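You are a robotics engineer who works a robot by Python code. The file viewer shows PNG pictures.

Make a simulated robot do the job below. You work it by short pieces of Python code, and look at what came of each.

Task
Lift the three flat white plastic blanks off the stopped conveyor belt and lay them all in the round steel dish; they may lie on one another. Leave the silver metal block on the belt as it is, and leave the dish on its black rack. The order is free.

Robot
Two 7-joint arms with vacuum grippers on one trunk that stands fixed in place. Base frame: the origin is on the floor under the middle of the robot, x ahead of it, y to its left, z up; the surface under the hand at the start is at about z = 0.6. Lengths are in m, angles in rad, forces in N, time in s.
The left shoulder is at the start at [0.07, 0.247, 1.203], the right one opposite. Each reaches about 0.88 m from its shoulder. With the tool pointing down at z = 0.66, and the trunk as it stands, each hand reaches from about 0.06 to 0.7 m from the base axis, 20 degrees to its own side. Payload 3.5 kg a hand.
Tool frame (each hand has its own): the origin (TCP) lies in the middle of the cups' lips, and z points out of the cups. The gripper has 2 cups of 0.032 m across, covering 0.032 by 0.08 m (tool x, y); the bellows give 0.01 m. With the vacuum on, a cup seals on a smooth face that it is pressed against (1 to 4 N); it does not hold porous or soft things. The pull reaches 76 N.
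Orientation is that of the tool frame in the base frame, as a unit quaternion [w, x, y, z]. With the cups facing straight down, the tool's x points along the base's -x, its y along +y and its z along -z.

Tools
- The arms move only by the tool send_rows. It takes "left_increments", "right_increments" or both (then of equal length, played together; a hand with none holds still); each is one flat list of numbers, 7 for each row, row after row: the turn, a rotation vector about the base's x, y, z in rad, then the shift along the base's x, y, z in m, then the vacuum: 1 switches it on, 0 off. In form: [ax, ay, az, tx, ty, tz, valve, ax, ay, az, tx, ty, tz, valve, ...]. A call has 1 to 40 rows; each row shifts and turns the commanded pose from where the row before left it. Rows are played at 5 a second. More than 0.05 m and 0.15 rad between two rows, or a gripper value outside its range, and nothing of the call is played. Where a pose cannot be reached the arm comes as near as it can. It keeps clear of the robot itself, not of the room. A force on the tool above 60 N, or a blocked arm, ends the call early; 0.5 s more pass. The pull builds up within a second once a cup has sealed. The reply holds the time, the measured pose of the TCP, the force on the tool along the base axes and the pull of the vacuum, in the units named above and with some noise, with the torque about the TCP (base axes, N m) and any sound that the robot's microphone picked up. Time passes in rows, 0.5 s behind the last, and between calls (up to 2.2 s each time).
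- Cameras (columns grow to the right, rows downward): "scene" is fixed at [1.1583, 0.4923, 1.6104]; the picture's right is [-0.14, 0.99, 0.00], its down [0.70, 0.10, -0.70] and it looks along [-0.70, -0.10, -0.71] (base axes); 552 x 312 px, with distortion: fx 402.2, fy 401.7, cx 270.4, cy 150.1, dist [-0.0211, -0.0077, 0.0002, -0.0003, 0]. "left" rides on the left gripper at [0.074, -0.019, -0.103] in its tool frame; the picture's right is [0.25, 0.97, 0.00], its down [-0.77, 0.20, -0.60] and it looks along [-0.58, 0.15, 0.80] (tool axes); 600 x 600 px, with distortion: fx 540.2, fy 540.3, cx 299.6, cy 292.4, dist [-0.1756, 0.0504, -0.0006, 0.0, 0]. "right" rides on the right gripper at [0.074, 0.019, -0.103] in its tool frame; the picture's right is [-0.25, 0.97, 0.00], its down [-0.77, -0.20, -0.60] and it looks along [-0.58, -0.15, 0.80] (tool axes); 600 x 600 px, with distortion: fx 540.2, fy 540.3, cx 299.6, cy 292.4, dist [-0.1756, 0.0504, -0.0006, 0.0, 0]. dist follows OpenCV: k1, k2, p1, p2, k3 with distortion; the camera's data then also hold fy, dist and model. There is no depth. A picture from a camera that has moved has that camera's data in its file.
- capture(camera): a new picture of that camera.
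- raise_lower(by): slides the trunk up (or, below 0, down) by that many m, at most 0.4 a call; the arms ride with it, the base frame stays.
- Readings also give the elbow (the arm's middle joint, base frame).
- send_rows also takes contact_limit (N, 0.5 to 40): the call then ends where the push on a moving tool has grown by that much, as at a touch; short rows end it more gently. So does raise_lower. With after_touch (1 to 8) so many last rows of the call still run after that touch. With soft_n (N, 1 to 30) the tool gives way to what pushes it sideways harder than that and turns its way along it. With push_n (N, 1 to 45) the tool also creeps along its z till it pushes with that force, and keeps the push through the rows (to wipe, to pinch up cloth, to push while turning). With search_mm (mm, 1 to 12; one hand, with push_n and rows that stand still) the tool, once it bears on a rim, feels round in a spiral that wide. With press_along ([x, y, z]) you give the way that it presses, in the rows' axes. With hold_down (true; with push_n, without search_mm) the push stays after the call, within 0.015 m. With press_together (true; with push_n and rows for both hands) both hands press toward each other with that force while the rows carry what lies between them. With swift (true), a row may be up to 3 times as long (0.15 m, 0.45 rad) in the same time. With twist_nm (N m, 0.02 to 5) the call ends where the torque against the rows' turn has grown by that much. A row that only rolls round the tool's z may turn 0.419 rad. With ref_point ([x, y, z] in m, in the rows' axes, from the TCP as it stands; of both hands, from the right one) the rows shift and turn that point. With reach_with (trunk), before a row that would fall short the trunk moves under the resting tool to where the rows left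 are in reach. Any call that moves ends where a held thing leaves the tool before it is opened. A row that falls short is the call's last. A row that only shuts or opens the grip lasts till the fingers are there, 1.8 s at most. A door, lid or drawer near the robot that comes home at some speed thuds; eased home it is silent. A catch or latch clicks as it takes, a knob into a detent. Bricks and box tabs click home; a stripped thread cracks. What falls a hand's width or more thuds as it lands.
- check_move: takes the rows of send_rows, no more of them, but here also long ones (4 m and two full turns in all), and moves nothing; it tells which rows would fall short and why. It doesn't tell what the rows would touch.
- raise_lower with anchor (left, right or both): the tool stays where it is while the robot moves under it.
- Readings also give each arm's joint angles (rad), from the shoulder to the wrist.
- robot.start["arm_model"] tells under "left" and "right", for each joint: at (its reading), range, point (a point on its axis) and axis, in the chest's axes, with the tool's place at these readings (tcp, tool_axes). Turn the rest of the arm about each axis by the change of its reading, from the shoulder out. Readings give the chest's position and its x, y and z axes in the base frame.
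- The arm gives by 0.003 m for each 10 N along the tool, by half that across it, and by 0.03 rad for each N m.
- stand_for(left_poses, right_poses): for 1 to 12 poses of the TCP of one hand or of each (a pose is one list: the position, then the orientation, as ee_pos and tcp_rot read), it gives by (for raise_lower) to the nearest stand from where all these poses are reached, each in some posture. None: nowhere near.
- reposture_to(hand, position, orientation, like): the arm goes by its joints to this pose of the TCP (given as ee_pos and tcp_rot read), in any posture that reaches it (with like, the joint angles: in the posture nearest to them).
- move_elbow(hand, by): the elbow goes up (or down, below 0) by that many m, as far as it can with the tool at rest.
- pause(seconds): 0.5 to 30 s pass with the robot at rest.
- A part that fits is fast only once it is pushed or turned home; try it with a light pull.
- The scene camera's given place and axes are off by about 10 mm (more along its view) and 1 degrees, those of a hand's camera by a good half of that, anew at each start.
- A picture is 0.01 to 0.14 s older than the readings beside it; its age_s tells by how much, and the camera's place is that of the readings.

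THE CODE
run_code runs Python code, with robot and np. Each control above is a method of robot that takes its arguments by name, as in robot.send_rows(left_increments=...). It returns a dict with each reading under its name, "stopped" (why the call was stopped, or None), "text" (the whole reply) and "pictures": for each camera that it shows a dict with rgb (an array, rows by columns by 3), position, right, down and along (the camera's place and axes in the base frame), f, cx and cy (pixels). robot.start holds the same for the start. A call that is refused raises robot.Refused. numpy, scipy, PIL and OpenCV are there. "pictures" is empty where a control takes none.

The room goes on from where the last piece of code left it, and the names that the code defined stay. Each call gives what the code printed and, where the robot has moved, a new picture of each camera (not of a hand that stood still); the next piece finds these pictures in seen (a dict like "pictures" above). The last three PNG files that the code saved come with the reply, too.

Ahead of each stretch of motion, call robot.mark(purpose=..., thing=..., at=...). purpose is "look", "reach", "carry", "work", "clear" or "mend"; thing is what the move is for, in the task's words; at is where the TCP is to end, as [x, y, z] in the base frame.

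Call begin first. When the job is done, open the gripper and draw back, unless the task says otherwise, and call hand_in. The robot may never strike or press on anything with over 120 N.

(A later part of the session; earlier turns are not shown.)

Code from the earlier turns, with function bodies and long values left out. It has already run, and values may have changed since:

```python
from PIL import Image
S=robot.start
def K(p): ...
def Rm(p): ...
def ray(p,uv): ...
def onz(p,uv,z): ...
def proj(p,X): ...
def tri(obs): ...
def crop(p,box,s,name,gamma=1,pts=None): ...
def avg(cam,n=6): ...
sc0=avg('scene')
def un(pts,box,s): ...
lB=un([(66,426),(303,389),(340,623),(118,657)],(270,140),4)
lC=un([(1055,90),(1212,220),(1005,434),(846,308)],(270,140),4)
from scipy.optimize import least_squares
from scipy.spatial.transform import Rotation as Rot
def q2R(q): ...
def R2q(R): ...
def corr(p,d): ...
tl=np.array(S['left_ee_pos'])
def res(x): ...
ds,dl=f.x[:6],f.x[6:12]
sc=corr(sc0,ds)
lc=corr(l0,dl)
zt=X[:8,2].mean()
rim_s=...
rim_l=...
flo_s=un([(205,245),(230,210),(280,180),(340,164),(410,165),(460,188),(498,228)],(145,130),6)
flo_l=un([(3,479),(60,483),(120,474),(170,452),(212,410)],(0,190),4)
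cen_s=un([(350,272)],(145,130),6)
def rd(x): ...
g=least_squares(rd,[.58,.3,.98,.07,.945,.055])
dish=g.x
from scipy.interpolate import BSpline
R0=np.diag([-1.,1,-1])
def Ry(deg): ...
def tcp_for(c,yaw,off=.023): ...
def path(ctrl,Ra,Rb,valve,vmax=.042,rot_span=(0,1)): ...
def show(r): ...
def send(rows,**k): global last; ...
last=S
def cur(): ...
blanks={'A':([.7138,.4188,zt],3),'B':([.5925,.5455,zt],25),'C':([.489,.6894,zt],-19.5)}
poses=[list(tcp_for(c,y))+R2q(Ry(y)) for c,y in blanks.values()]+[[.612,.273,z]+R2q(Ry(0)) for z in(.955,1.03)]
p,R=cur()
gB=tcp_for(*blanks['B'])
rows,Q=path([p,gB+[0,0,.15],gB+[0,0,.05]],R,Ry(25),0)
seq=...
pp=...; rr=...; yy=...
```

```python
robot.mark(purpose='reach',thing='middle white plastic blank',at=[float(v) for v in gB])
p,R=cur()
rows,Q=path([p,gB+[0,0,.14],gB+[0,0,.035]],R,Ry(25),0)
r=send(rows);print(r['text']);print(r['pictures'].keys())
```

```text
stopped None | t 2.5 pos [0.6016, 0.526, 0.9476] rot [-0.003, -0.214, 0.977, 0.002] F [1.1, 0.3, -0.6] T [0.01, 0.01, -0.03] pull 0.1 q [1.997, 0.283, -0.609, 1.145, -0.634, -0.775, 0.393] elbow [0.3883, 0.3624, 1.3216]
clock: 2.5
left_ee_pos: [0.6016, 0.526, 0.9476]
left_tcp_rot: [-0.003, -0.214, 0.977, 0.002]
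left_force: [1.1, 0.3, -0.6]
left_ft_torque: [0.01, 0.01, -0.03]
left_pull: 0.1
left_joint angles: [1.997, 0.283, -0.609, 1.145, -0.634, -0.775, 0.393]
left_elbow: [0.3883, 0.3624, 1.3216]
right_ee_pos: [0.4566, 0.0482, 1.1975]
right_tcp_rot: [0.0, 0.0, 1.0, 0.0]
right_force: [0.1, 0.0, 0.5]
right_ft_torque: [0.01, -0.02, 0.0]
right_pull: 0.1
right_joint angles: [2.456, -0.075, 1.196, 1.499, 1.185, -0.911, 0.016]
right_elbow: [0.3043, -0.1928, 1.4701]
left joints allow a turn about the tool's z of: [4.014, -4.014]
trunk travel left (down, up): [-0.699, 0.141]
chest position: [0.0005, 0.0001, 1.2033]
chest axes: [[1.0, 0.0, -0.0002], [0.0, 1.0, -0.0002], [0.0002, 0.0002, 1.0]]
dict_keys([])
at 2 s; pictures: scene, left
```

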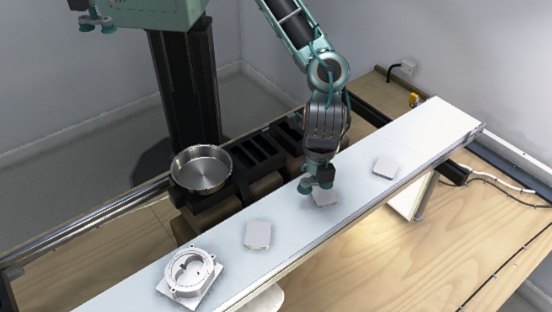

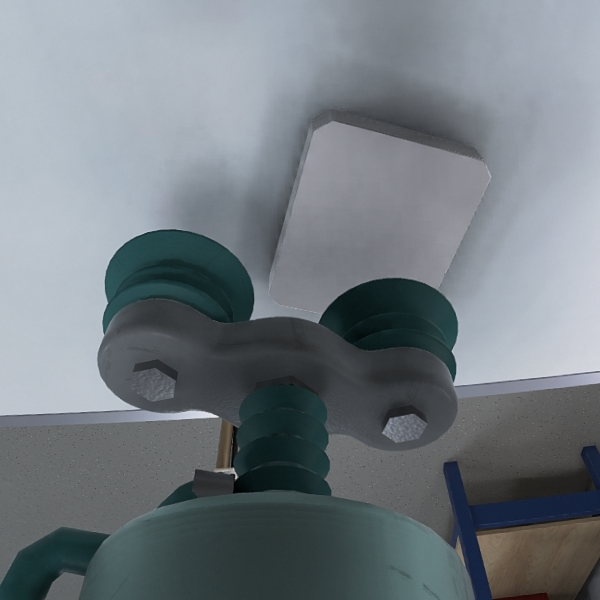

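```python
def outline(c,yaw,L=.060,W=.050,ch=.004):
    a,b=L/2,W/2
    o=np.array([(-a+ch,-b),(-a,-b+ch),(-a,b-ch),(-a+ch,b),(a-ch,b),(a,b-ch),(a,-b+ch),(a-ch,-b)])
    return np.array(c)+np.c_[o,np.zeros(8)]@Rot.from_euler('z',yaw,degrees=True).as_matrix().T
l1=avg('left',3);l1c=corr(l1,dl)
crop(l1,(240,90,520,330),4,'a.png',1,proj(l1c,outline(*blanks['B'])))
print(onz(l1c,[(314,130),(332,121),(483,161),(491,177),(269,288),(279,303)],zt))
print(outline(*blanks['B']))
```

```text
[[0.5763 0.5112 0.9127]
 [0.5717 0.5131 0.9127]
 [0.5545 0.55   0.9127]
 [0.556  0.5552 0.9127]
 [0.6214 0.5318 0.9127]
 [0.624  0.5376 0.9127]]
[[0.5795 0.5119 0.9127]
 [0.5742 0.5138 0.9127]
 [0.5564 0.5519 0.9127]
 [0.5584 0.5572 0.9127]
 [0.6055 0.5791 0.9127]
 [0.6108 0.5772 0.9127]
 [0.6286 0.5391 0.9127]
 [0.6266 0.5338 0.9127]]
at 2 s; pictures: a.png
```

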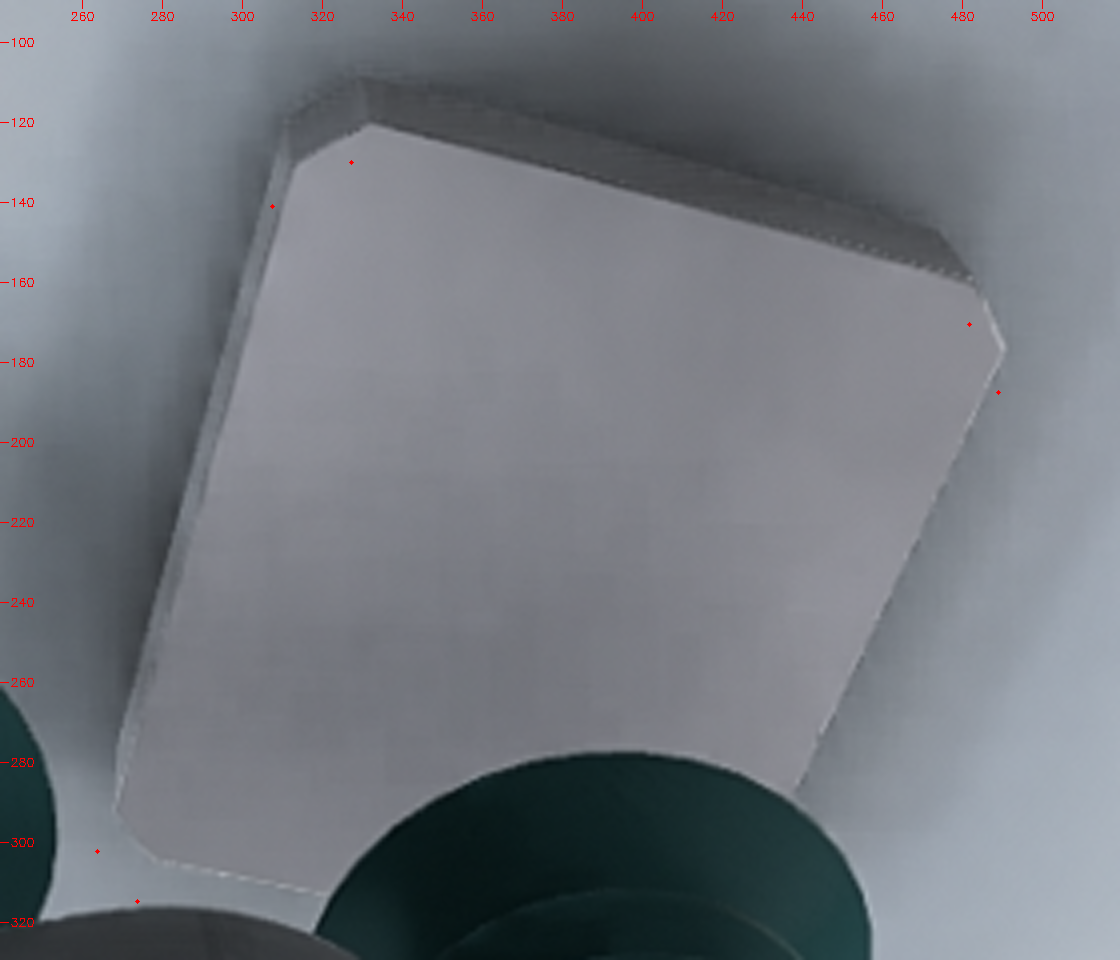

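```python
rows=[[0,0,0,0,-.0005,-.012,1],[0,0,0,0,-.0005,-.012,1]]+[[0,0,0,0,0,-.004,1]]*6
r=send(rows,contact_limit=3);print(r['text'])
```

```text
stopped stopped in row 7 (left hand): the force on the tool changed by as much as was asked; the commanded pose now lies on the row's line, as far along as the tool got | t 5.0 pos [0.6021, 0.5241, 0.9102] rot [-0.005, -0.215, 0.976, 0.018] F [0.7, -0.5, -0.7] T [0.78, 0.36, 0.0] pull 37.4 q [1.918, 0.272, -0.593, 1.124, -0.593, -0.728, 0.391] elbow [0.3971, 0.357, 1.2962]
clock: 5.0
left_ee_pos: [0.6021, 0.5241, 0.9102]
left_tcp_rot: [-0.005, -0.215, 0.976, 0.018]
left_force: [0.7, -0.5, -0.7]
left_ft_torque: [0.78, 0.36, 0.0]
left_pull: 37.4
left_joint angles: [1.918, 0.272, -0.593, 1.124, -0.593, -0.728, 0.391]
left_elbow: [0.3971, 0.357, 1.2962]
right_ee_pos: [0.4563, 0.0477, 1.1976]
right_tcp_rot: [0.0, 0.0, 1.0, 0.0]
right_force: [0.0, -0.9, 0.3]
right_ft_torque: [0.01, -0.02, 0.02]
right_pull: 0.1
right_joint angles: [2.456, -0.075, 1.196, 1.499, 1.185, -0.911, 0.016]
right_elbow: [0.3043, -0.1928, 1.4701]
left joints allow a turn about the tool's z of: [4.014, -4.014]
trunk travel left (down, up): [-0.699, 0.141]
chest position: [0.0002, -0.0004, 1.2032]
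chest axes: [[1.0, 0.0, 0.0001], [0.0, 1.0, 0.0002], [-0.0001, -0.0002, 1.0]]
stopped in row 7 (left hand): the force on the tool changed by as much as was asked; the commanded pose now lies on the row's line, as far along as the tool got
at 5 s; pictures: scene, left
```

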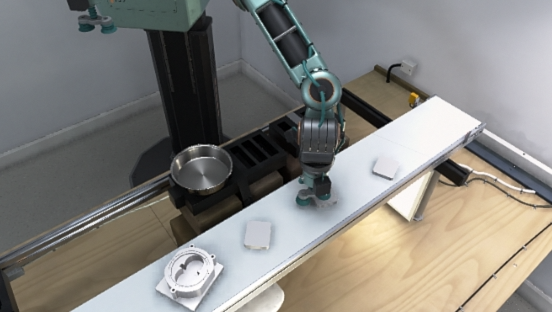

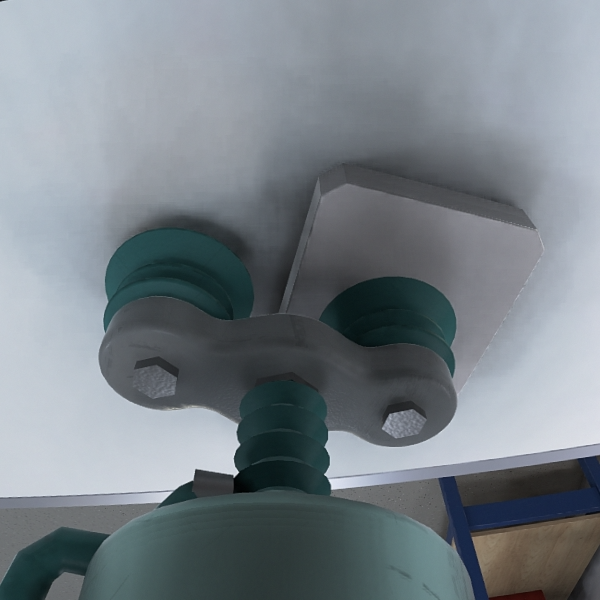

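```python
# camera in the tool frame
Rt=q2R(S['left_tcp_rot']);ct=dict(lc);ct['position']=Rt.T@(lc['position']-tl)
for k in('right','down','along'): ct[k]=Rt.T@lc[k]
print({k:ct[k] for k in('position','right','down','along')})
l2=avg('left',3);crop(l2,(260,140,560,420),3.5,'a.png')
for z in(-.002,0,.002):
    P=onz(ct,[(322,195),(347,182),(537,230),(544,250),(289,312),(459,391)],z);print(z,P[:,:2].tolist() and P[:,:2].round(4).tolist())
s2=avg('scene',3);crop(s2,(280,160,360,225),10,'b.png')
```

```text
{'position': array([ 0.0737, -0.0163, -0.0925]), 'right': array([ 0.2493,  0.9684, -0.0044]), 'down': array([-0.7758,  0.197 , -0.5994]), 'along': array([-0.5796,  0.1528,  0.8004])}
-0.002 [[0.0311, -0.0006], [0.0348, 0.0031], [0.0349, 0.0431], [0.0311, 0.0469], [0.0025, 0.0001], [-0.0118, 0.0471]]
0 [[0.0301, -0.0003], [0.0339, 0.0035], [0.0341, 0.0444], [0.0301, 0.0483], [0.0009, 0.0004], [-0.0137, 0.0485]]
0.002 [[0.0292, 0.0001], [0.033, 0.0039], [0.0332, 0.0457], [0.0292, 0.0497], [-0.0006, 0.0008], [-0.0156, 0.0499]]
at 5 s; pictures: a.png, b.png
```

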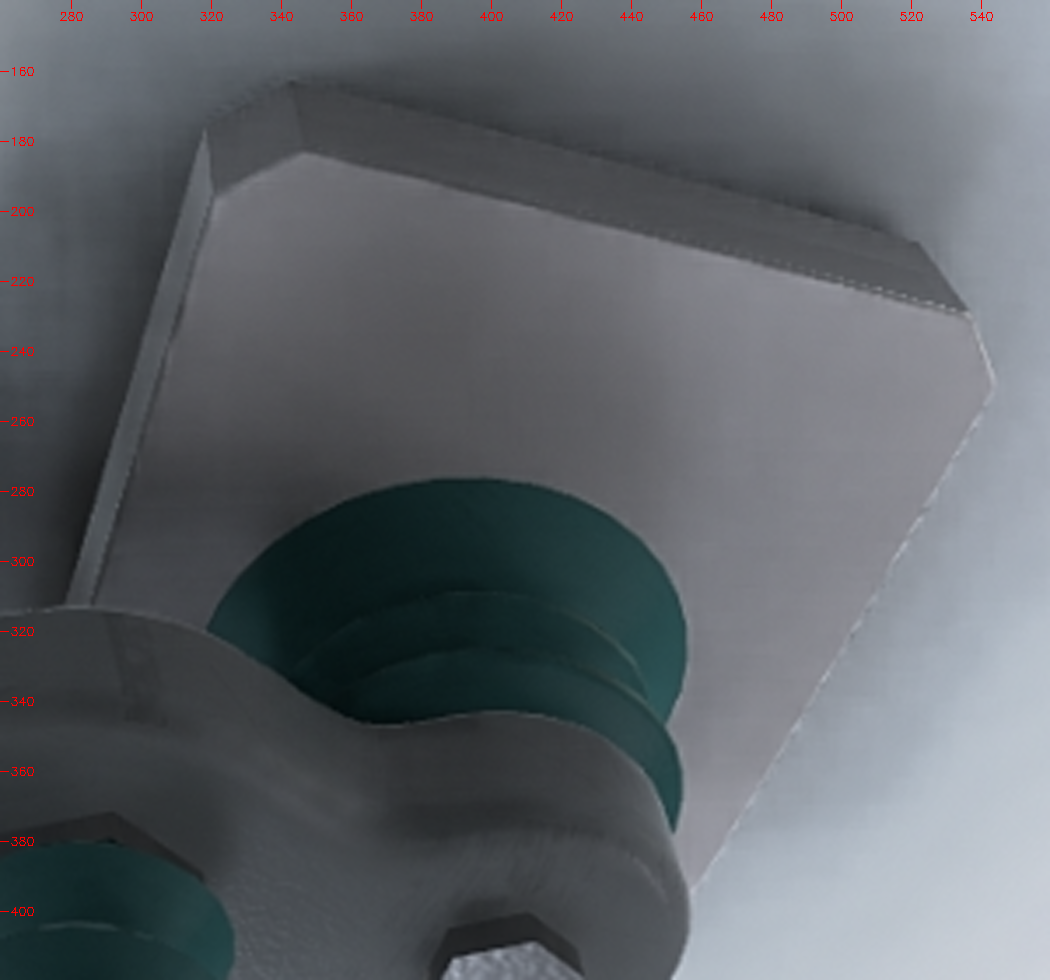

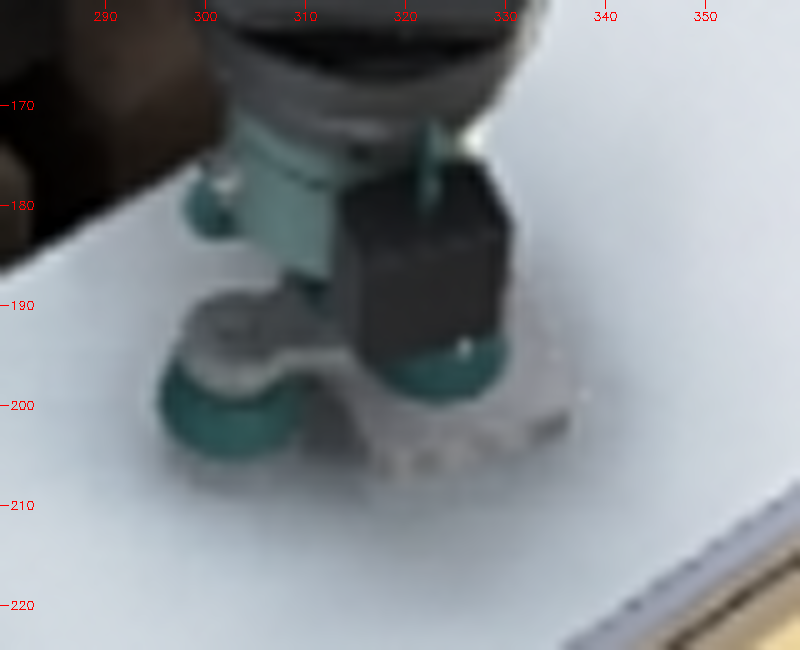

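```python
D=np.array([.615,.2725,1.005])
robot.mark(purpose='carry',thing='middle white plastic blank to the round steel dish',at=[.615,.2725,.957])
p,R=cur()
rows,Q=path([p,[p[0],p[1],1.04],[D[0],D[1],1.06],D],Ry(25),Ry(0),1,vmax=.032,rot_span=(.08,.9))
print(Q)
r=send(rows)
```

```text
[[0.6021 0.5241 0.9102]
 [0.6021 0.524  0.9181]
 [0.6022 0.5223 0.9395]
 [0.6025 0.516  0.9682]
 [0.6032 0.5034 0.9958]
 [0.6042 0.4837 1.0189]
 [0.6055 0.4582 1.0353]
 [0.607  0.4295 1.0452]
 [0.6085 0.3995 1.0499]
 [0.61   0.3691 1.0515]
 [0.6116 0.3387 1.0506]
 [0.6131 0.3088 1.0453]
 [0.6145 0.2832 1.0315]
 [0.615  0.2732 1.0128]
 [0.615  0.2725 1.005 ]]
stopped None | t 8.5 pos [0.6142, 0.2727, 1.0058] rot [0.003, -0.001, 1.0, 0.002] F [-1.2, -0.4, -0.3] T [0.92, 0.0, 0.01] pull 38.3 q [2.185, -0.236, -0.527, 1.468, -0.731, -0.672, 0.368] elbow [0.3736, 0.1792, 1.3817]
at 8 s; pictures: scene, left
```

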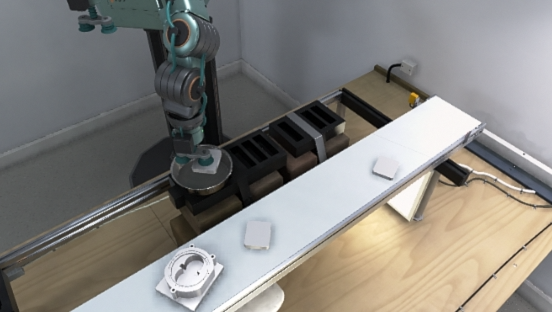

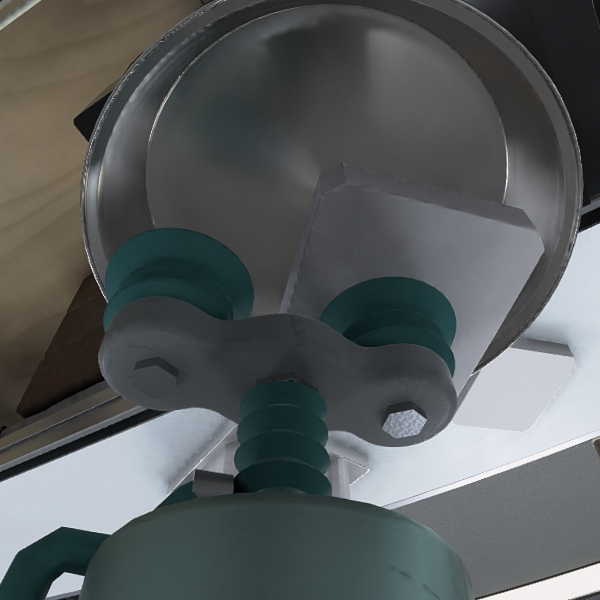

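```python
l3=avg('left',3);l3c=corr(l3,dl)
th=np.linspace(0,2*np.pi,60)
def circ(c,z,r): return np.c_[c[0]+r*np.cos(th),c[1]+r*np.sin(th),np.full(60,z)]
pts=np.vstack([circ(dish,dish[2],dish[3]),circ(dish,dish[4],dish[5]),outline(*blanks['A'])])
crop(l3,(50,0,600,450),2.4,'a.png',.7,proj(l3c,pts))
s3=avg('scene',3);crop(s3,(155,120,250,210),9,'b.png',.7)
```

```text
at 8 s; pictures: a.png, b.png
```

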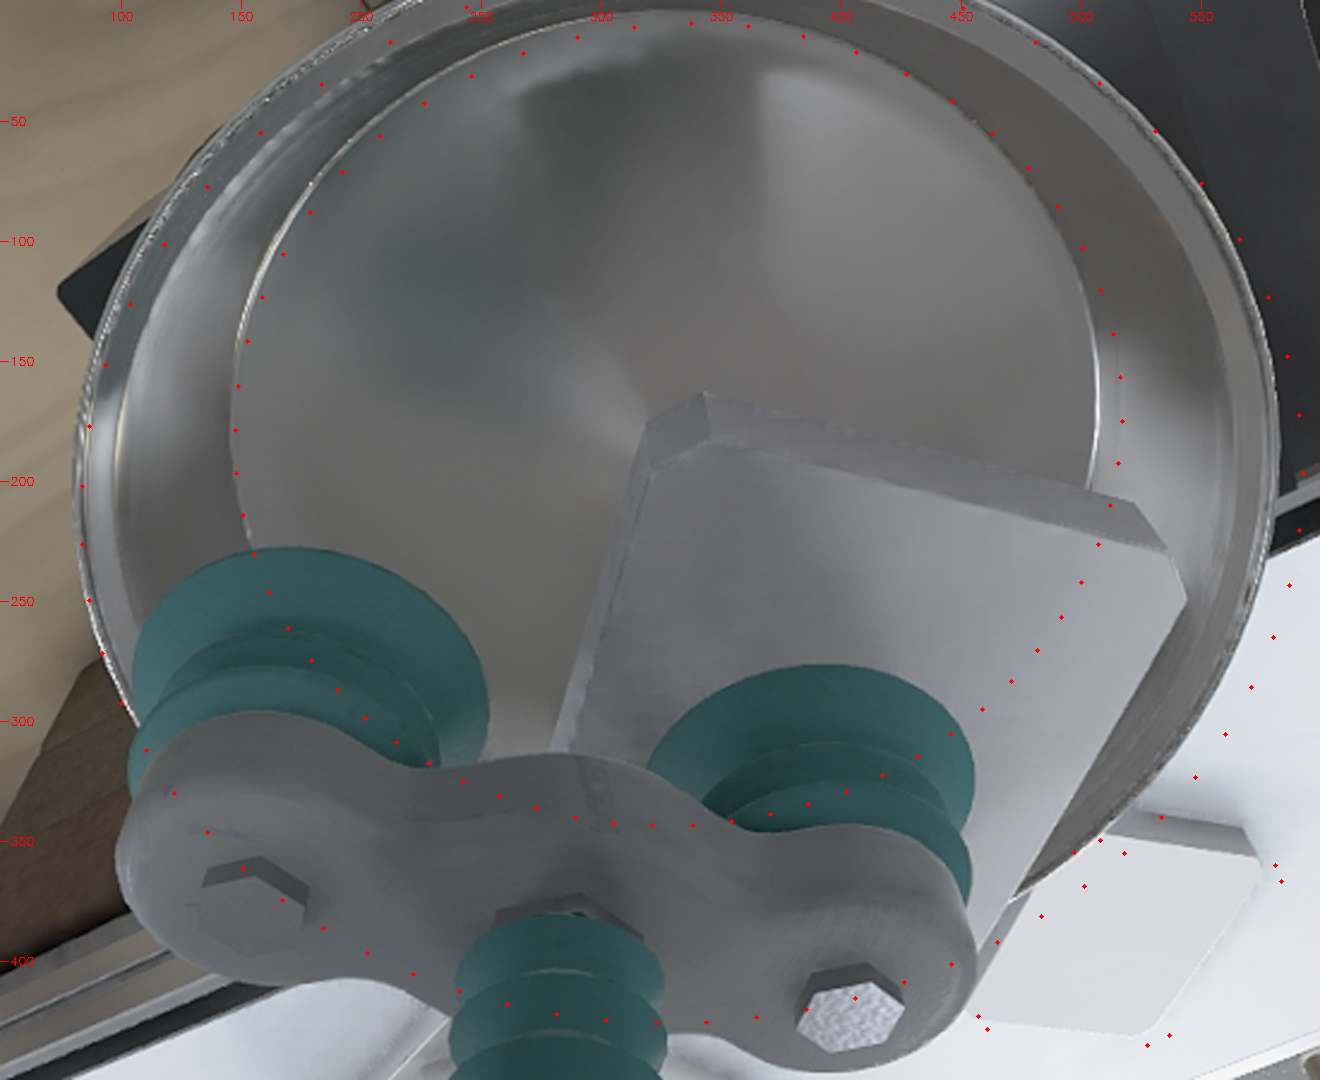

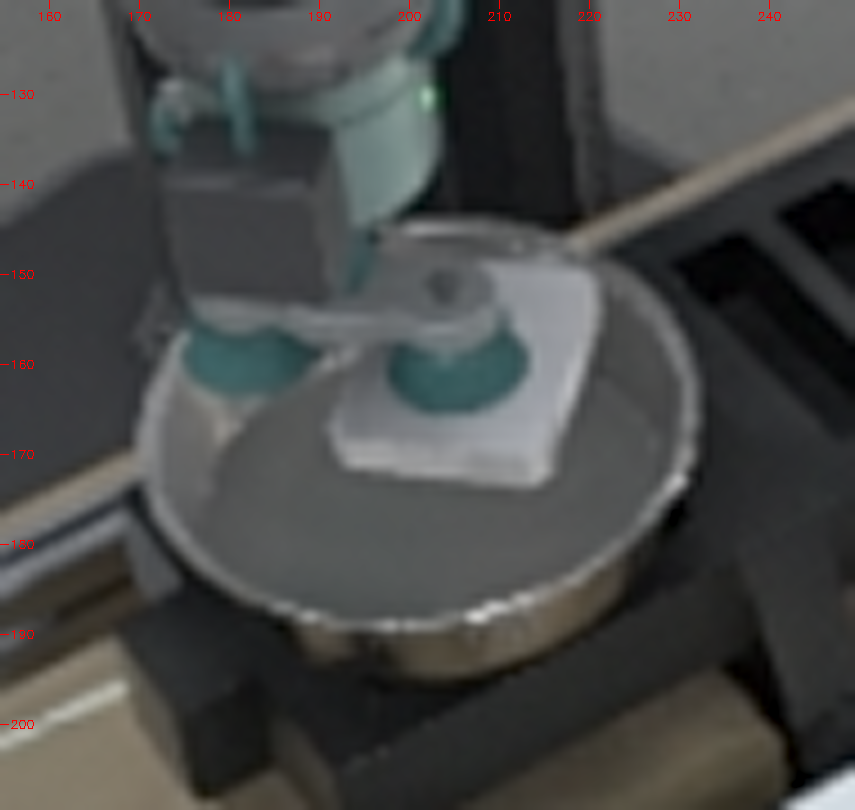

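```python
rows=[[0,0,0,0,-.0003,-.012,1]]*3+[[0,0,0,0,0,-.003,1]]*8
r=send(rows,contact_limit=3)
```

```text
stopped stopped in row 7 (left hand): the force on the tool changed by as much as was asked; the commanded pose now lies on the row's line, as far along as the tool got | t 11.1 pos [0.6164, 0.2716, 0.9642] rot [0.002, 0.0, 1.0, 0.002] F [0.8, 0.3, 0.5] T [0.93, -0.01, -0.03] pull 37.8 q [2.11, -0.232, -0.515, 1.454, -0.693, -0.613, 0.353] elbow [0.3832, 0.1792, 1.3581]
at 11 s; pictures: scene, left
```

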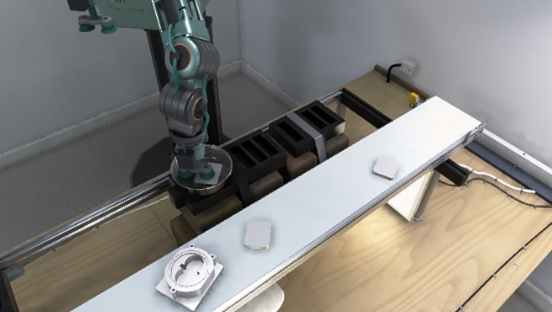

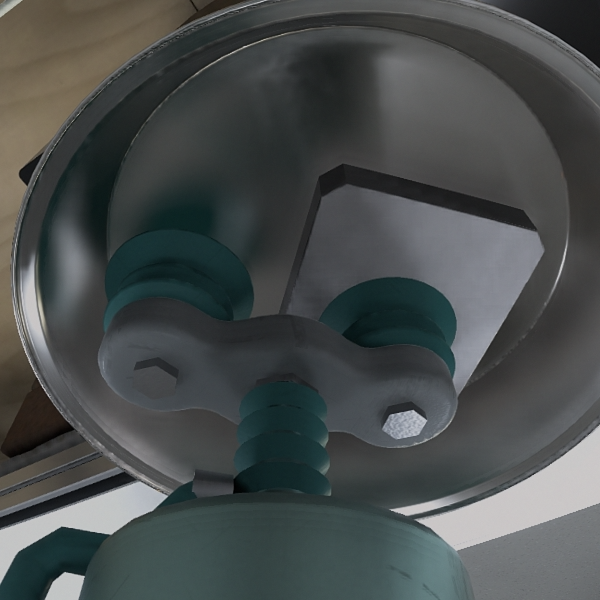

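```python
zt2=.911
PA=onz(l3c,un([(1256,856),(1265,872),(1155,1026),(1136,1036)],(50,0),2.4),zt2)
dA=(PA-outline(*blanks['A'])[2:6]).mean(0);print(dA)
cA=np.array(blanks['A'][0])+np.clip(dA,-.004,.004);gA=tcp_for(cA,3)
p,R=cur()
robot.mark(purpose='clear',thing='middle white plastic blank in the dish',at=[float(v) for v in p])
r=send([[0,0,0,0,0,0,0]])
if r['left_pull']<2:
    robot.mark(purpose='reach',thing='white plastic blank next to the metal block',at=[float(v) for v in gA])
    p,R=cur()
    rows,Q=path([p,[p[0],p[1],1.04],[gA[0],gA[1],1.04],gA+[0,0,.03]],Ry(0),Ry(3),0,vmax=.035)
    print(Q);c=robot.check_move(left_increments=rows.ravel().tolist())['text'];print(c)
    if 'every row' in c: r=send(rows)
```

```text
[-0.0006 -0.0039 -0.0017]
stopped None | t 11.9 pos [0.6149, 0.2715, 0.963] rot [0.002, 0.0, 1.0, 0.004] F [-0.6, 0.3, -0.6] T [0.02, 0.02, 0.0] pull 0.0 q [2.112, -0.236, -0.517, 1.459, -0.691, -0.611, 0.351] elbow [0.389, 0.1803, 1.3599]
left_mean force: [0.0, -0.05, 0.17]
right_mean force: [-0.48, -0.2, -0.24]
[[0.6149 0.2715 0.963 ]
 [0.6151 0.2717 0.9719]
 [0.6178 0.275  0.9957]
 [0.6291 0.2887 1.0233]
 [0.6487 0.3124 1.0376]
 [0.6705 0.3387 1.0396]
 [0.6913 0.3639 1.03  ]
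 [0.7061 0.3819 1.0054]
 [0.7128 0.3899 0.974 ]
 [0.7143 0.3918 0.9499]
 [0.7144 0.3919 0.941 ]]
every row is in reach
stopped None | t 14.4 pos [0.7143, 0.3927, 0.9426] rot [0.0, -0.027, 1.0, 0.001] F [0.3, 0.3, 0.7] T [-0.01, -0.01, -0.01] pull 0.0 q [1.78, 0.194, -0.335, 0.649, -0.606, -1.052, 0.335] elbow [0.4173, 0.3252, 1.2488]
at 14 s; pictures: scene, left
```

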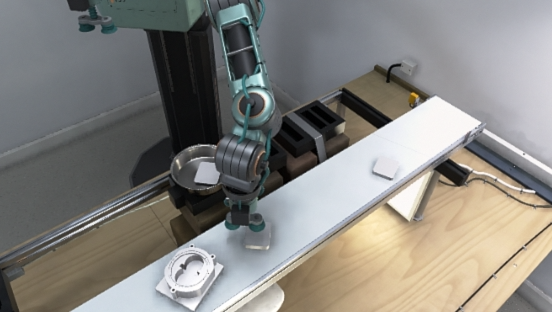

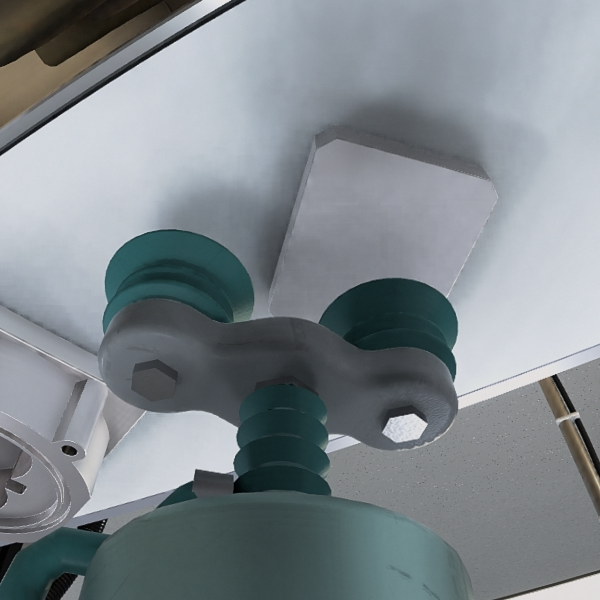

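```python
l4c=corr(seen['left'],dl)
P=onz(l4c,[(317,148),(336,138),(490,180),(498,196)],zt2);d=(P-outline(cA,3)[:4]).mean(0);print(P,d)
p,R=cur();e=(gA+d-p);e[2]=0;print(e);e=np.clip(e,-.004,.004)
rows=[[0,0,0,e[0]/2,e[1]/2,-.012,1]]*2+[[0,0,0,0,0,-.003,1]]*6
r=send(rows,contact_limit=3)
```

```text
[[0.6862 0.3901 0.911 ]
 [0.6824 0.3936 0.911 ]
 [0.6804 0.4345 0.911 ]
 [0.6838 0.4388 0.911 ]] [-0.0021  0.0008  0.    ]
[-0.0019  0.0001  0.    ]
stopped stopped in row 6 (left hand): the force on the tool changed by as much as was asked; the commanded pose now lies on the row's line, as far along as the tool got | t 16.7 pos [0.7116, 0.3911, 0.9097] rot [0.001, -0.027, 0.999, 0.017] F [-0.2, -0.5, 0.3] T [0.88, 0.05, -0.01] pull 37.8 q [1.73, 0.171, -0.363, 0.649, -0.574, -1.0, 0.328] elbow [0.4213, 0.3184, 1.2278]
at 17 s; pictures: scene, left
```

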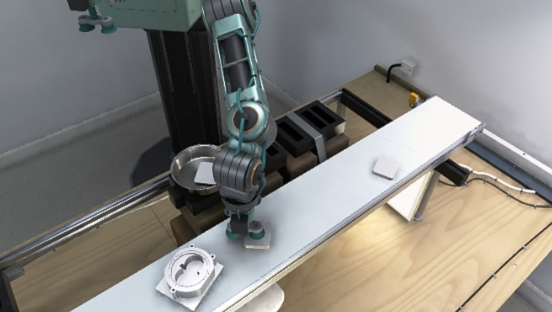

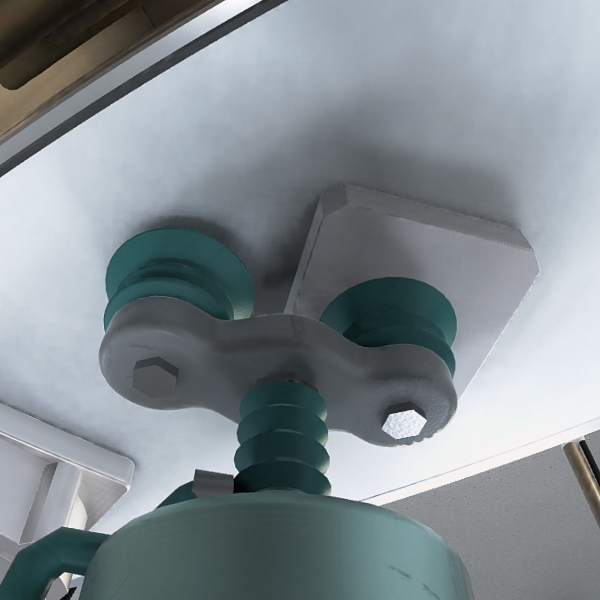

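```python
P=onz(ct,[(325,215),(349,203),(533,251),(539,271)],0);print(P)
def clear_rim(Q,held=True):
    rim=circ((.611,.282),.984,.065);out=[]
    for a,b in zip(Q[:-1],Q[1:]):
        for t in np.linspace(0,1,6):
            d=rim-(a+(b-a)*t)
            box=np.linalg.norm(np.maximum(np.abs(d-[0,.024,-.005])-[.032,.025,.005],0),axis=1).min() if held else 1
            cup=min(np.hypot(np.maximum(np.hypot(d[:,0],d[:,1]-o)-.016,0),np.maximum(-d[:,2],0)).min() for o in(-.024,.024))
            out.append(min(box,cup))
    return min(out)
D=np.array([.615-(.034-P[1:3,0].mean()),.2715,.989])
p,R=cur()
rows,Q=path([p,[p[0],p[1],1.04],[D[0],D[1],1.055],D],Ry(3),Ry(0),1,vmax=.03,rot_span=(.08,.9))
print(Q,clear_rim(Q));c=robot.check_move(left_increments=rows.ravel().tolist())['text'];print(c)
if clear_rim(Q)>.01 and 'every row' in c:
    robot.mark(purpose='carry',thing='second white plastic blank to the round steel dish',at=[float(D[0]),float(D[1]),.974])
    r=send(rows)
    if r['stopped'] is None and r['left_pull']>20:
        r=send([[0,0,0,0,0,-.0045,1]]*2+[[0,0,0,0,0,-.003,1]]*5,contact_limit=3)
```

```text
[[0.0261 0.0015 0.    ]
 [0.0298 0.0052 0.    ]
 [0.0293 0.0461 0.    ]
 [0.025  0.05   0.    ]]
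[[0.7116 0.3911 0.9097]
 [0.7116 0.391  0.9173]
 [0.7109 0.3903 0.9381]
 [0.7086 0.3875 0.9663]
 [0.7034 0.3815 0.9946]
 [0.6943 0.3706 1.0202]
 [0.6799 0.3536 1.0391]
 [0.6618 0.3322 1.0474]
 [0.6428 0.3097 1.0476]
 [0.6249 0.2886 1.0385]
 [0.6135 0.2751 1.0169]
 [0.6107 0.2717 0.9966]
 [0.6105 0.2715 0.989 ]] 0.01471289654912245
every row is in reach
stopped None | t 19.6 pos [0.6103, 0.2721, 0.989] rot [-0.002, 0.0, 1.0, 0.005] F [0.2, -0.1, -0.5] T [0.88, -0.01, -0.01] pull 37.7 q [2.168, -0.234, -0.511, 1.478, -0.7, -0.654, 0.344] elbow [0.3748, 0.1787, 1.3801]
stopped stopped in row 6 (left hand): the force on the tool changed by as much as was asked; the commanded pose now lies on the row's line, as far along as the tool got | t 21.3 pos [0.611, 0.2741, 0.9741] rot [0.001, 0.001, 1.0, 0.0] F [0.8, 0.1, -0.4] T [0.88, 0.01, 0.02] pull 38.0 q [2.14, -0.229, -0.508, 1.478, -0.689, -0.623, 0.335] elbow [0.3813, 0.1819, 1.3689]
at 21 s; pictures: scene, left
```

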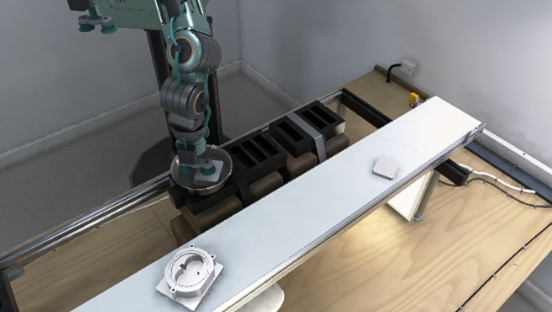

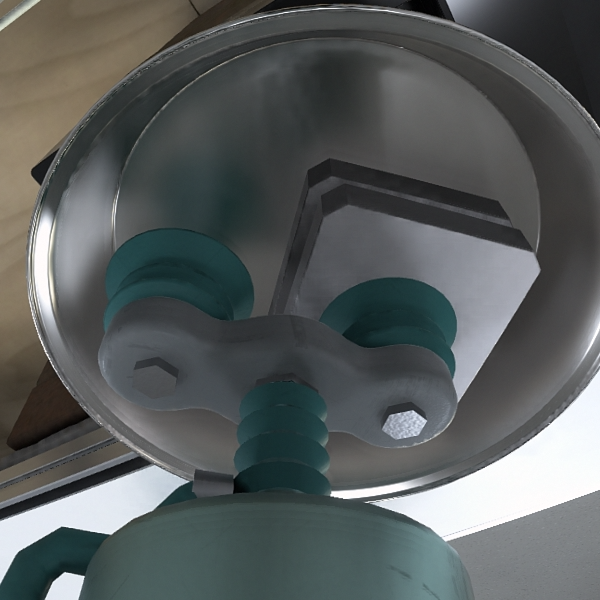

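```python
cC=np.array([.487,.6885,zt2]);gC=tcp_for(cC,-19.5)
p,R=cur()
robot.mark(purpose='clear',thing='second white plastic blank in the dish',at=[float(v) for v in p])
r=send([[0,0,0,0,0,0,0]])
if r['left_pull']<2:
    robot.mark(purpose='reach',thing='last white plastic blank',at=[float(v) for v in gC])
    p,R=cur()
    rows,Q=path([p,[p[0],p[1],1.05],[gC[0],gC[1],1.03],gC+[0,0,.03]],Ry(0),Ry(-19.5),0,vmax=.042,rot_span=(.08,.92))
    print(Q,clear_rim(Q,False));c=robot.check_move(left_increments=rows.ravel().tolist())['text'];print(c)
    if 'every row' in c and clear_rim(Q,False)>.01: r=send(rows)
```

```text
stopped None | t 22.0 pos [0.6097, 0.2734, 0.975] rot [0.001, 0.002, 1.0, 0.001] F [0.2, -0.7, 0.0] T [0.0, -0.02, 0.01] pull 0.1 q [2.142, -0.232, -0.508, 1.484, -0.688, -0.62, 0.333] elbow [0.3818, 0.1793, 1.3682]
left_mean force: [-0.21, 0.09, 0.07]
right_mean force: [0.21, -0.35, -0.1]
[[0.6097 0.2734 0.975 ]
 [0.6093 0.2745 0.9856]
 [0.6047 0.2885 1.01  ]
 [0.5937 0.3216 1.0284]
 [0.5811 0.3598 1.0371]
 [0.5682 0.3986 1.0406]
 [0.5553 0.4377 1.0411]
 [0.5423 0.4767 1.0396]
 [0.5294 0.5156 1.0363]
 [0.5166 0.5542 1.0304]
 [0.5041 0.5921 1.0207]
 [0.4922 0.628  1.0045]
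 [0.4829 0.656  0.9784]
 [0.4796 0.6661 0.9516]
 [0.4793 0.6668 0.941 ]] 0.016379824458076113
every row is in reach
stopped None | t 25.3 pos [0.4803, 0.6653, 0.9411] rot [0.001, 0.167, 0.986, 0.001] F [0.3, 0.8, -0.1] T [0.01, 0.01, 0.01] pull 0.0 q [1.986, 0.494, -0.915, 1.182, -0.857, -0.639, -0.559] elbow [0.3546, 0.4377, 1.3062]
at 25 s; pictures: scene, left
```

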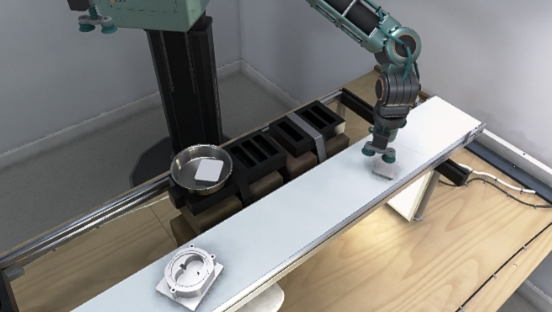

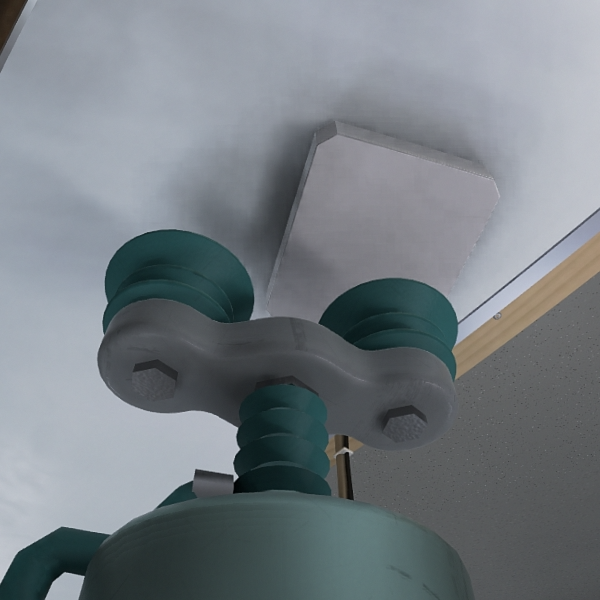

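```python
l5c=corr(seen['left'],dl)
P=onz(l5c,[(317,145),(337,135),(491,179),(499,195)],zt2);d=(P-outline(cC,-19.5)[:4]).mean(0);print(P,d)
p,R=cur();e=(gC+d-(p+gC)/2);e[2]=0;print(e);e=np.clip(e,-.004,.004)
rows=[[0,0,0,e[0]/2,e[1]/2,-.0115,1]]*2+[[0,0,0,0,0,-.003,1]]*6
r=send(rows,contact_limit=3)
```

```text
[[0.4533 0.6734 0.911 ]
 [0.4512 0.6783 0.911 ]
 [0.4654 0.7166 0.911 ]
 [0.4701 0.7192 0.911 ]] [-0.0006 -0.001   0.    ]
[-0.0011 -0.0002  0.    ]
stopped stopped in row 5 (left hand): the force on the tool changed by as much as was asked; the commanded pose now lies on the row's line, as far along as the tool got | t 27.2 pos [0.4801, 0.6662, 0.9146] rot [0.003, 0.168, 0.986, 0.016] F [0.3, -0.7, -0.8] T [0.86, -0.27, 0.02] pull 37.8 q [1.93, 0.485, -0.899, 1.196, -0.822, -0.565, -0.572] elbow [0.3633, 0.4355, 1.2914]
at 27 s; pictures: scene, left
```

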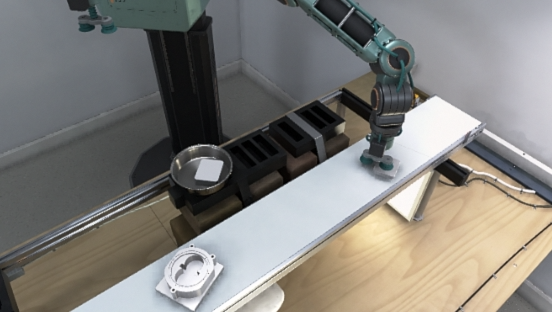

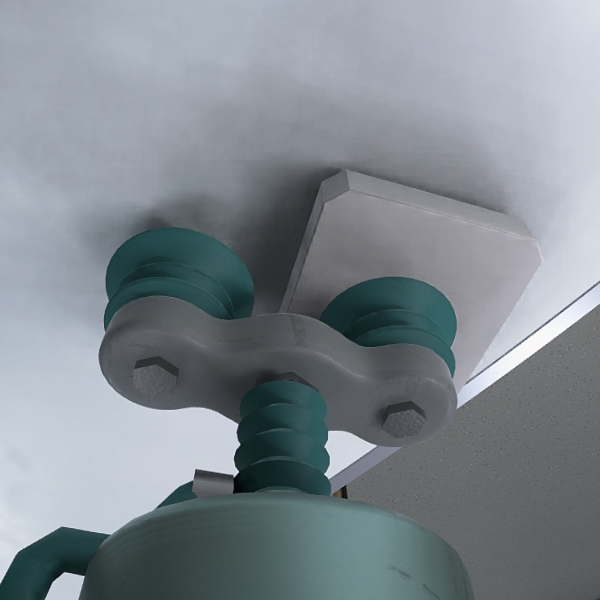

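```python
P=onz(ct,[(325,203),(349,190),(535,238),(542,259)],0);print(P)
D=np.array([.615-(.034-P[1:3,0].mean()),.2725,.998])
p,R=cur()
rows,Q=path([p,[p[0],p[1],1.04],[D[0],D[1],1.055],D],Ry(-19.5),Ry(0),1,vmax=.035,rot_span=(.08,.9))
print(Q,clear_rim(Q));c=robot.check_move(left_increments=rows.ravel().tolist())['text'];print(c)
if clear_rim(Q)>.01 and 'every row' in c:
    robot.mark(purpose='carry',thing='last white plastic blank to the round steel dish',at=[float(D[0]),float(D[1]),.984])
    r=send(rows)
    if r['stopped'] is None and r['left_pull']>20:
        r=send([[0,0,0,0,0,-.0045,1]]*2+[[0,0,0,0,0,-.003,1]]*5,contact_limit=3)
```

```text
[[0.0286 0.0007 0.    ]
 [0.0324 0.0044 0.    ]
 [0.0322 0.0449 0.    ]
 [0.028  0.0491 0.    ]]
[[0.4801 0.6662 0.9146]
 [0.4802 0.666  0.9234]
 [0.4814 0.6624 0.947 ]
 [0.4856 0.65   0.9769]
 [0.4929 0.6284 1.0018]
 [0.5021 0.6012 1.0198]
 [0.5122 0.5713 1.0319]
 [0.5228 0.54   1.0398]
 [0.5335 0.5083 1.0447]
 [0.5444 0.4762 1.0472]
 [0.5553 0.4441 1.0482]
 [0.5661 0.412  1.0483]
 [0.577  0.3799 1.047 ]
 [0.5878 0.3479 1.0438]
 [0.5985 0.3164 1.0374]
 [0.6081 0.2879 1.0248]
 [0.6129 0.2737 1.0066]
 [0.6133 0.2725 0.998 ]] 0.013289198044678357
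every row is in reach
stopped None | t 31.3 pos [0.6117, 0.2715, 0.9989] rot [-0.002, 0.001, 1.0, 0.004] F [-0.2, 0.0, 0.2] T [0.9, 0.02, 0.01] pull 37.8 q [2.194, -0.216, -0.473, 1.484, -0.656, -0.682, 0.321] elbow [0.3725, 0.1824, 1.3878]
stopped stopped in row 5 (left hand): the force on the tool changed by as much as was asked; the commanded pose now lies on the row's line, as far along as the tool got | t 32.9 pos [0.6129, 0.2713, 0.9844] rot [0.0, 0.0, 1.0, 0.0] F [0.8, -1.4, 0.5] T [0.92, 0.02, 0.0] pull 37.9 q [2.168, -0.209, -0.469, 1.478, -0.646, -0.654, 0.314] elbow [0.3771, 0.1865, 1.3768]
at 33 s; pictures: scene, left
```

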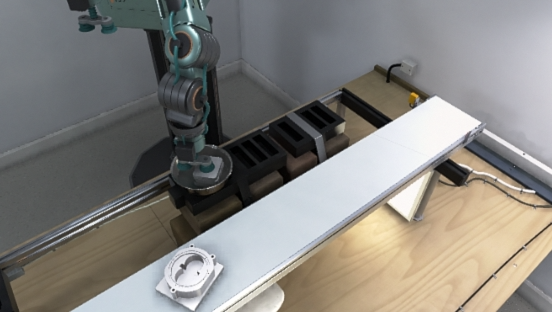

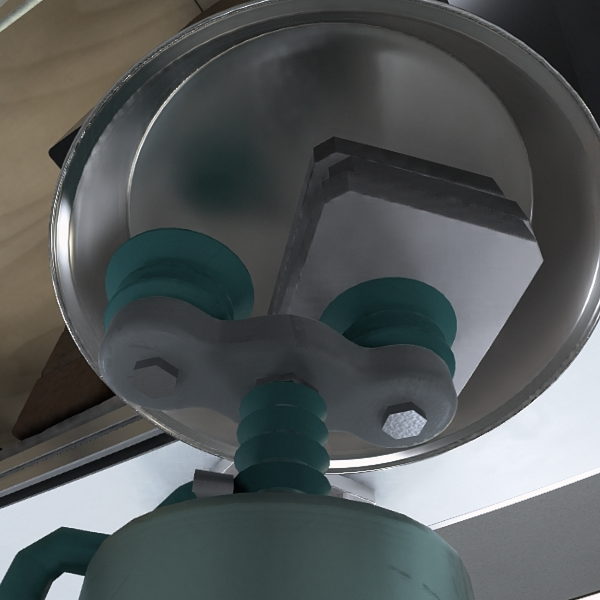

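```python
p,R=cur();E=np.array([.56,.285,1.13])
robot.mark(purpose='clear',thing='last white plastic blank in the dish',at=[float(v) for v in E])
r=send([[0,0,0,0,0,0,0]])
if r['left_pull']<2:
    rows,Q=path([p,[p[0],p[1],1.07],E],Ry(0),Ry(0),0,vmax=.04)
    c=robot.check_move(left_increments=rows.ravel().tolist())['text'];print(c)
    if 'every row' in c: r=send(rows)
s9=avg('scene',4)
Image.fromarray(np.hstack([crop(sc0,(145,130,290,312),5,None),crop(s9,(145,130,290,312),5,None)])).save('a.png')
```

```text
stopped None | t 33.8 pos [0.6131, 0.2713, 0.9843] rot [0.0, 0.0, 1.0, 0.001] F [0.4, 0.4, -0.5] T [-0.03, -0.01, -0.01] pull 0.0 q [2.168, -0.209, -0.469, 1.478, -0.646, -0.654, 0.314] elbow [0.3771, 0.1865, 1.3768]
left_mean force: [-0.09, 0.1, 0.03]
right_mean force: [-0.04, 0.22, 0.14]
every row is in reach
stopped None | t 35.4 pos [0.5595, 0.2862, 1.1297] rot [0.0, 0.0, 1.0, 0.0] F [0.3, 0.0, 0.0] T [-0.01, 0.02, -0.02] pull 0.0 q [2.513, -0.225, -0.51, 1.651, -0.74, -0.848, 0.281] elbow [0.2958, 0.1808, 1.4719]
at 35 s; pictures: scene, left, a.png
```

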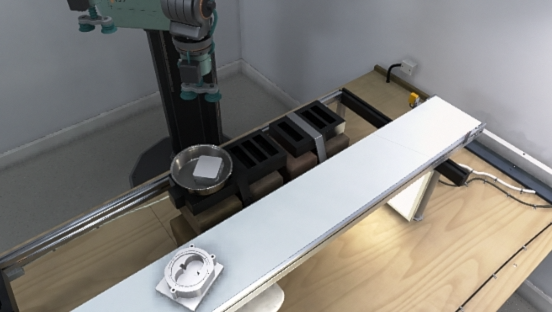

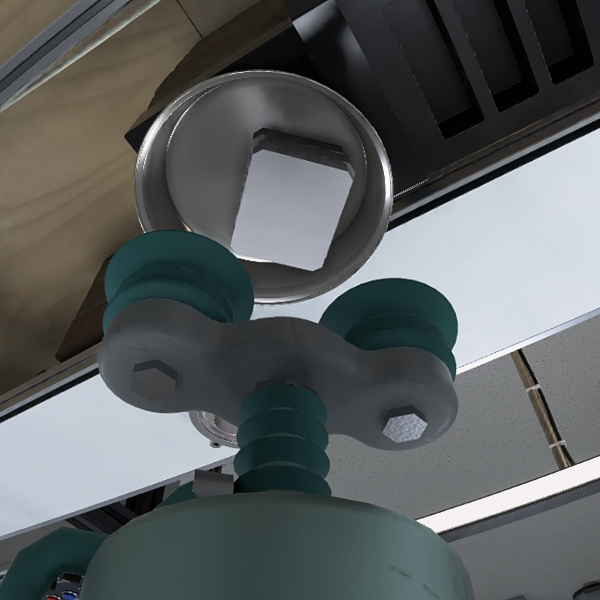

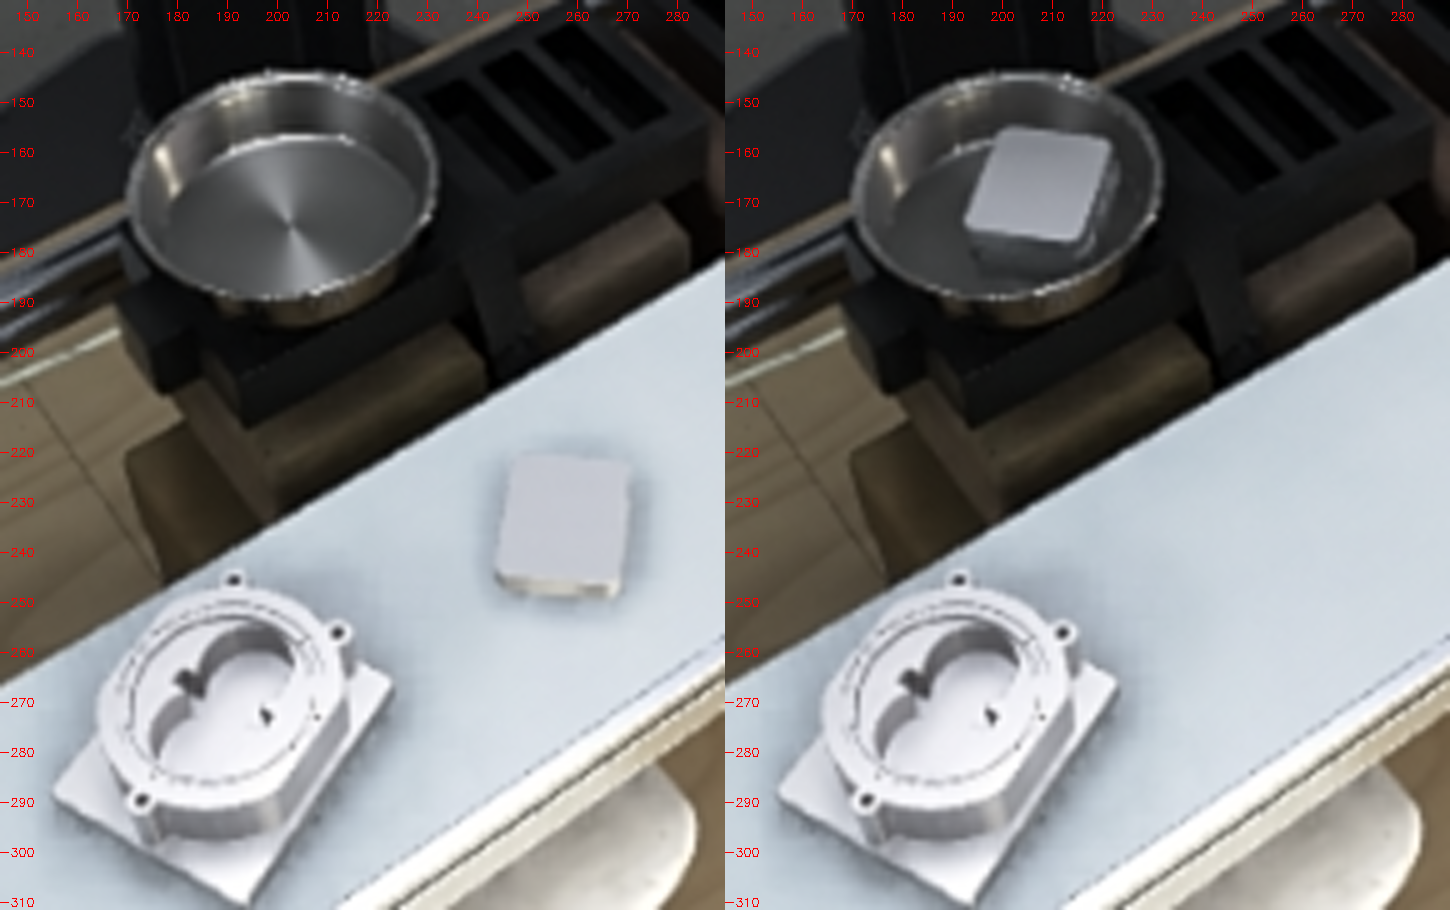

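Request:
hand_in()

```text
Handed in.
```

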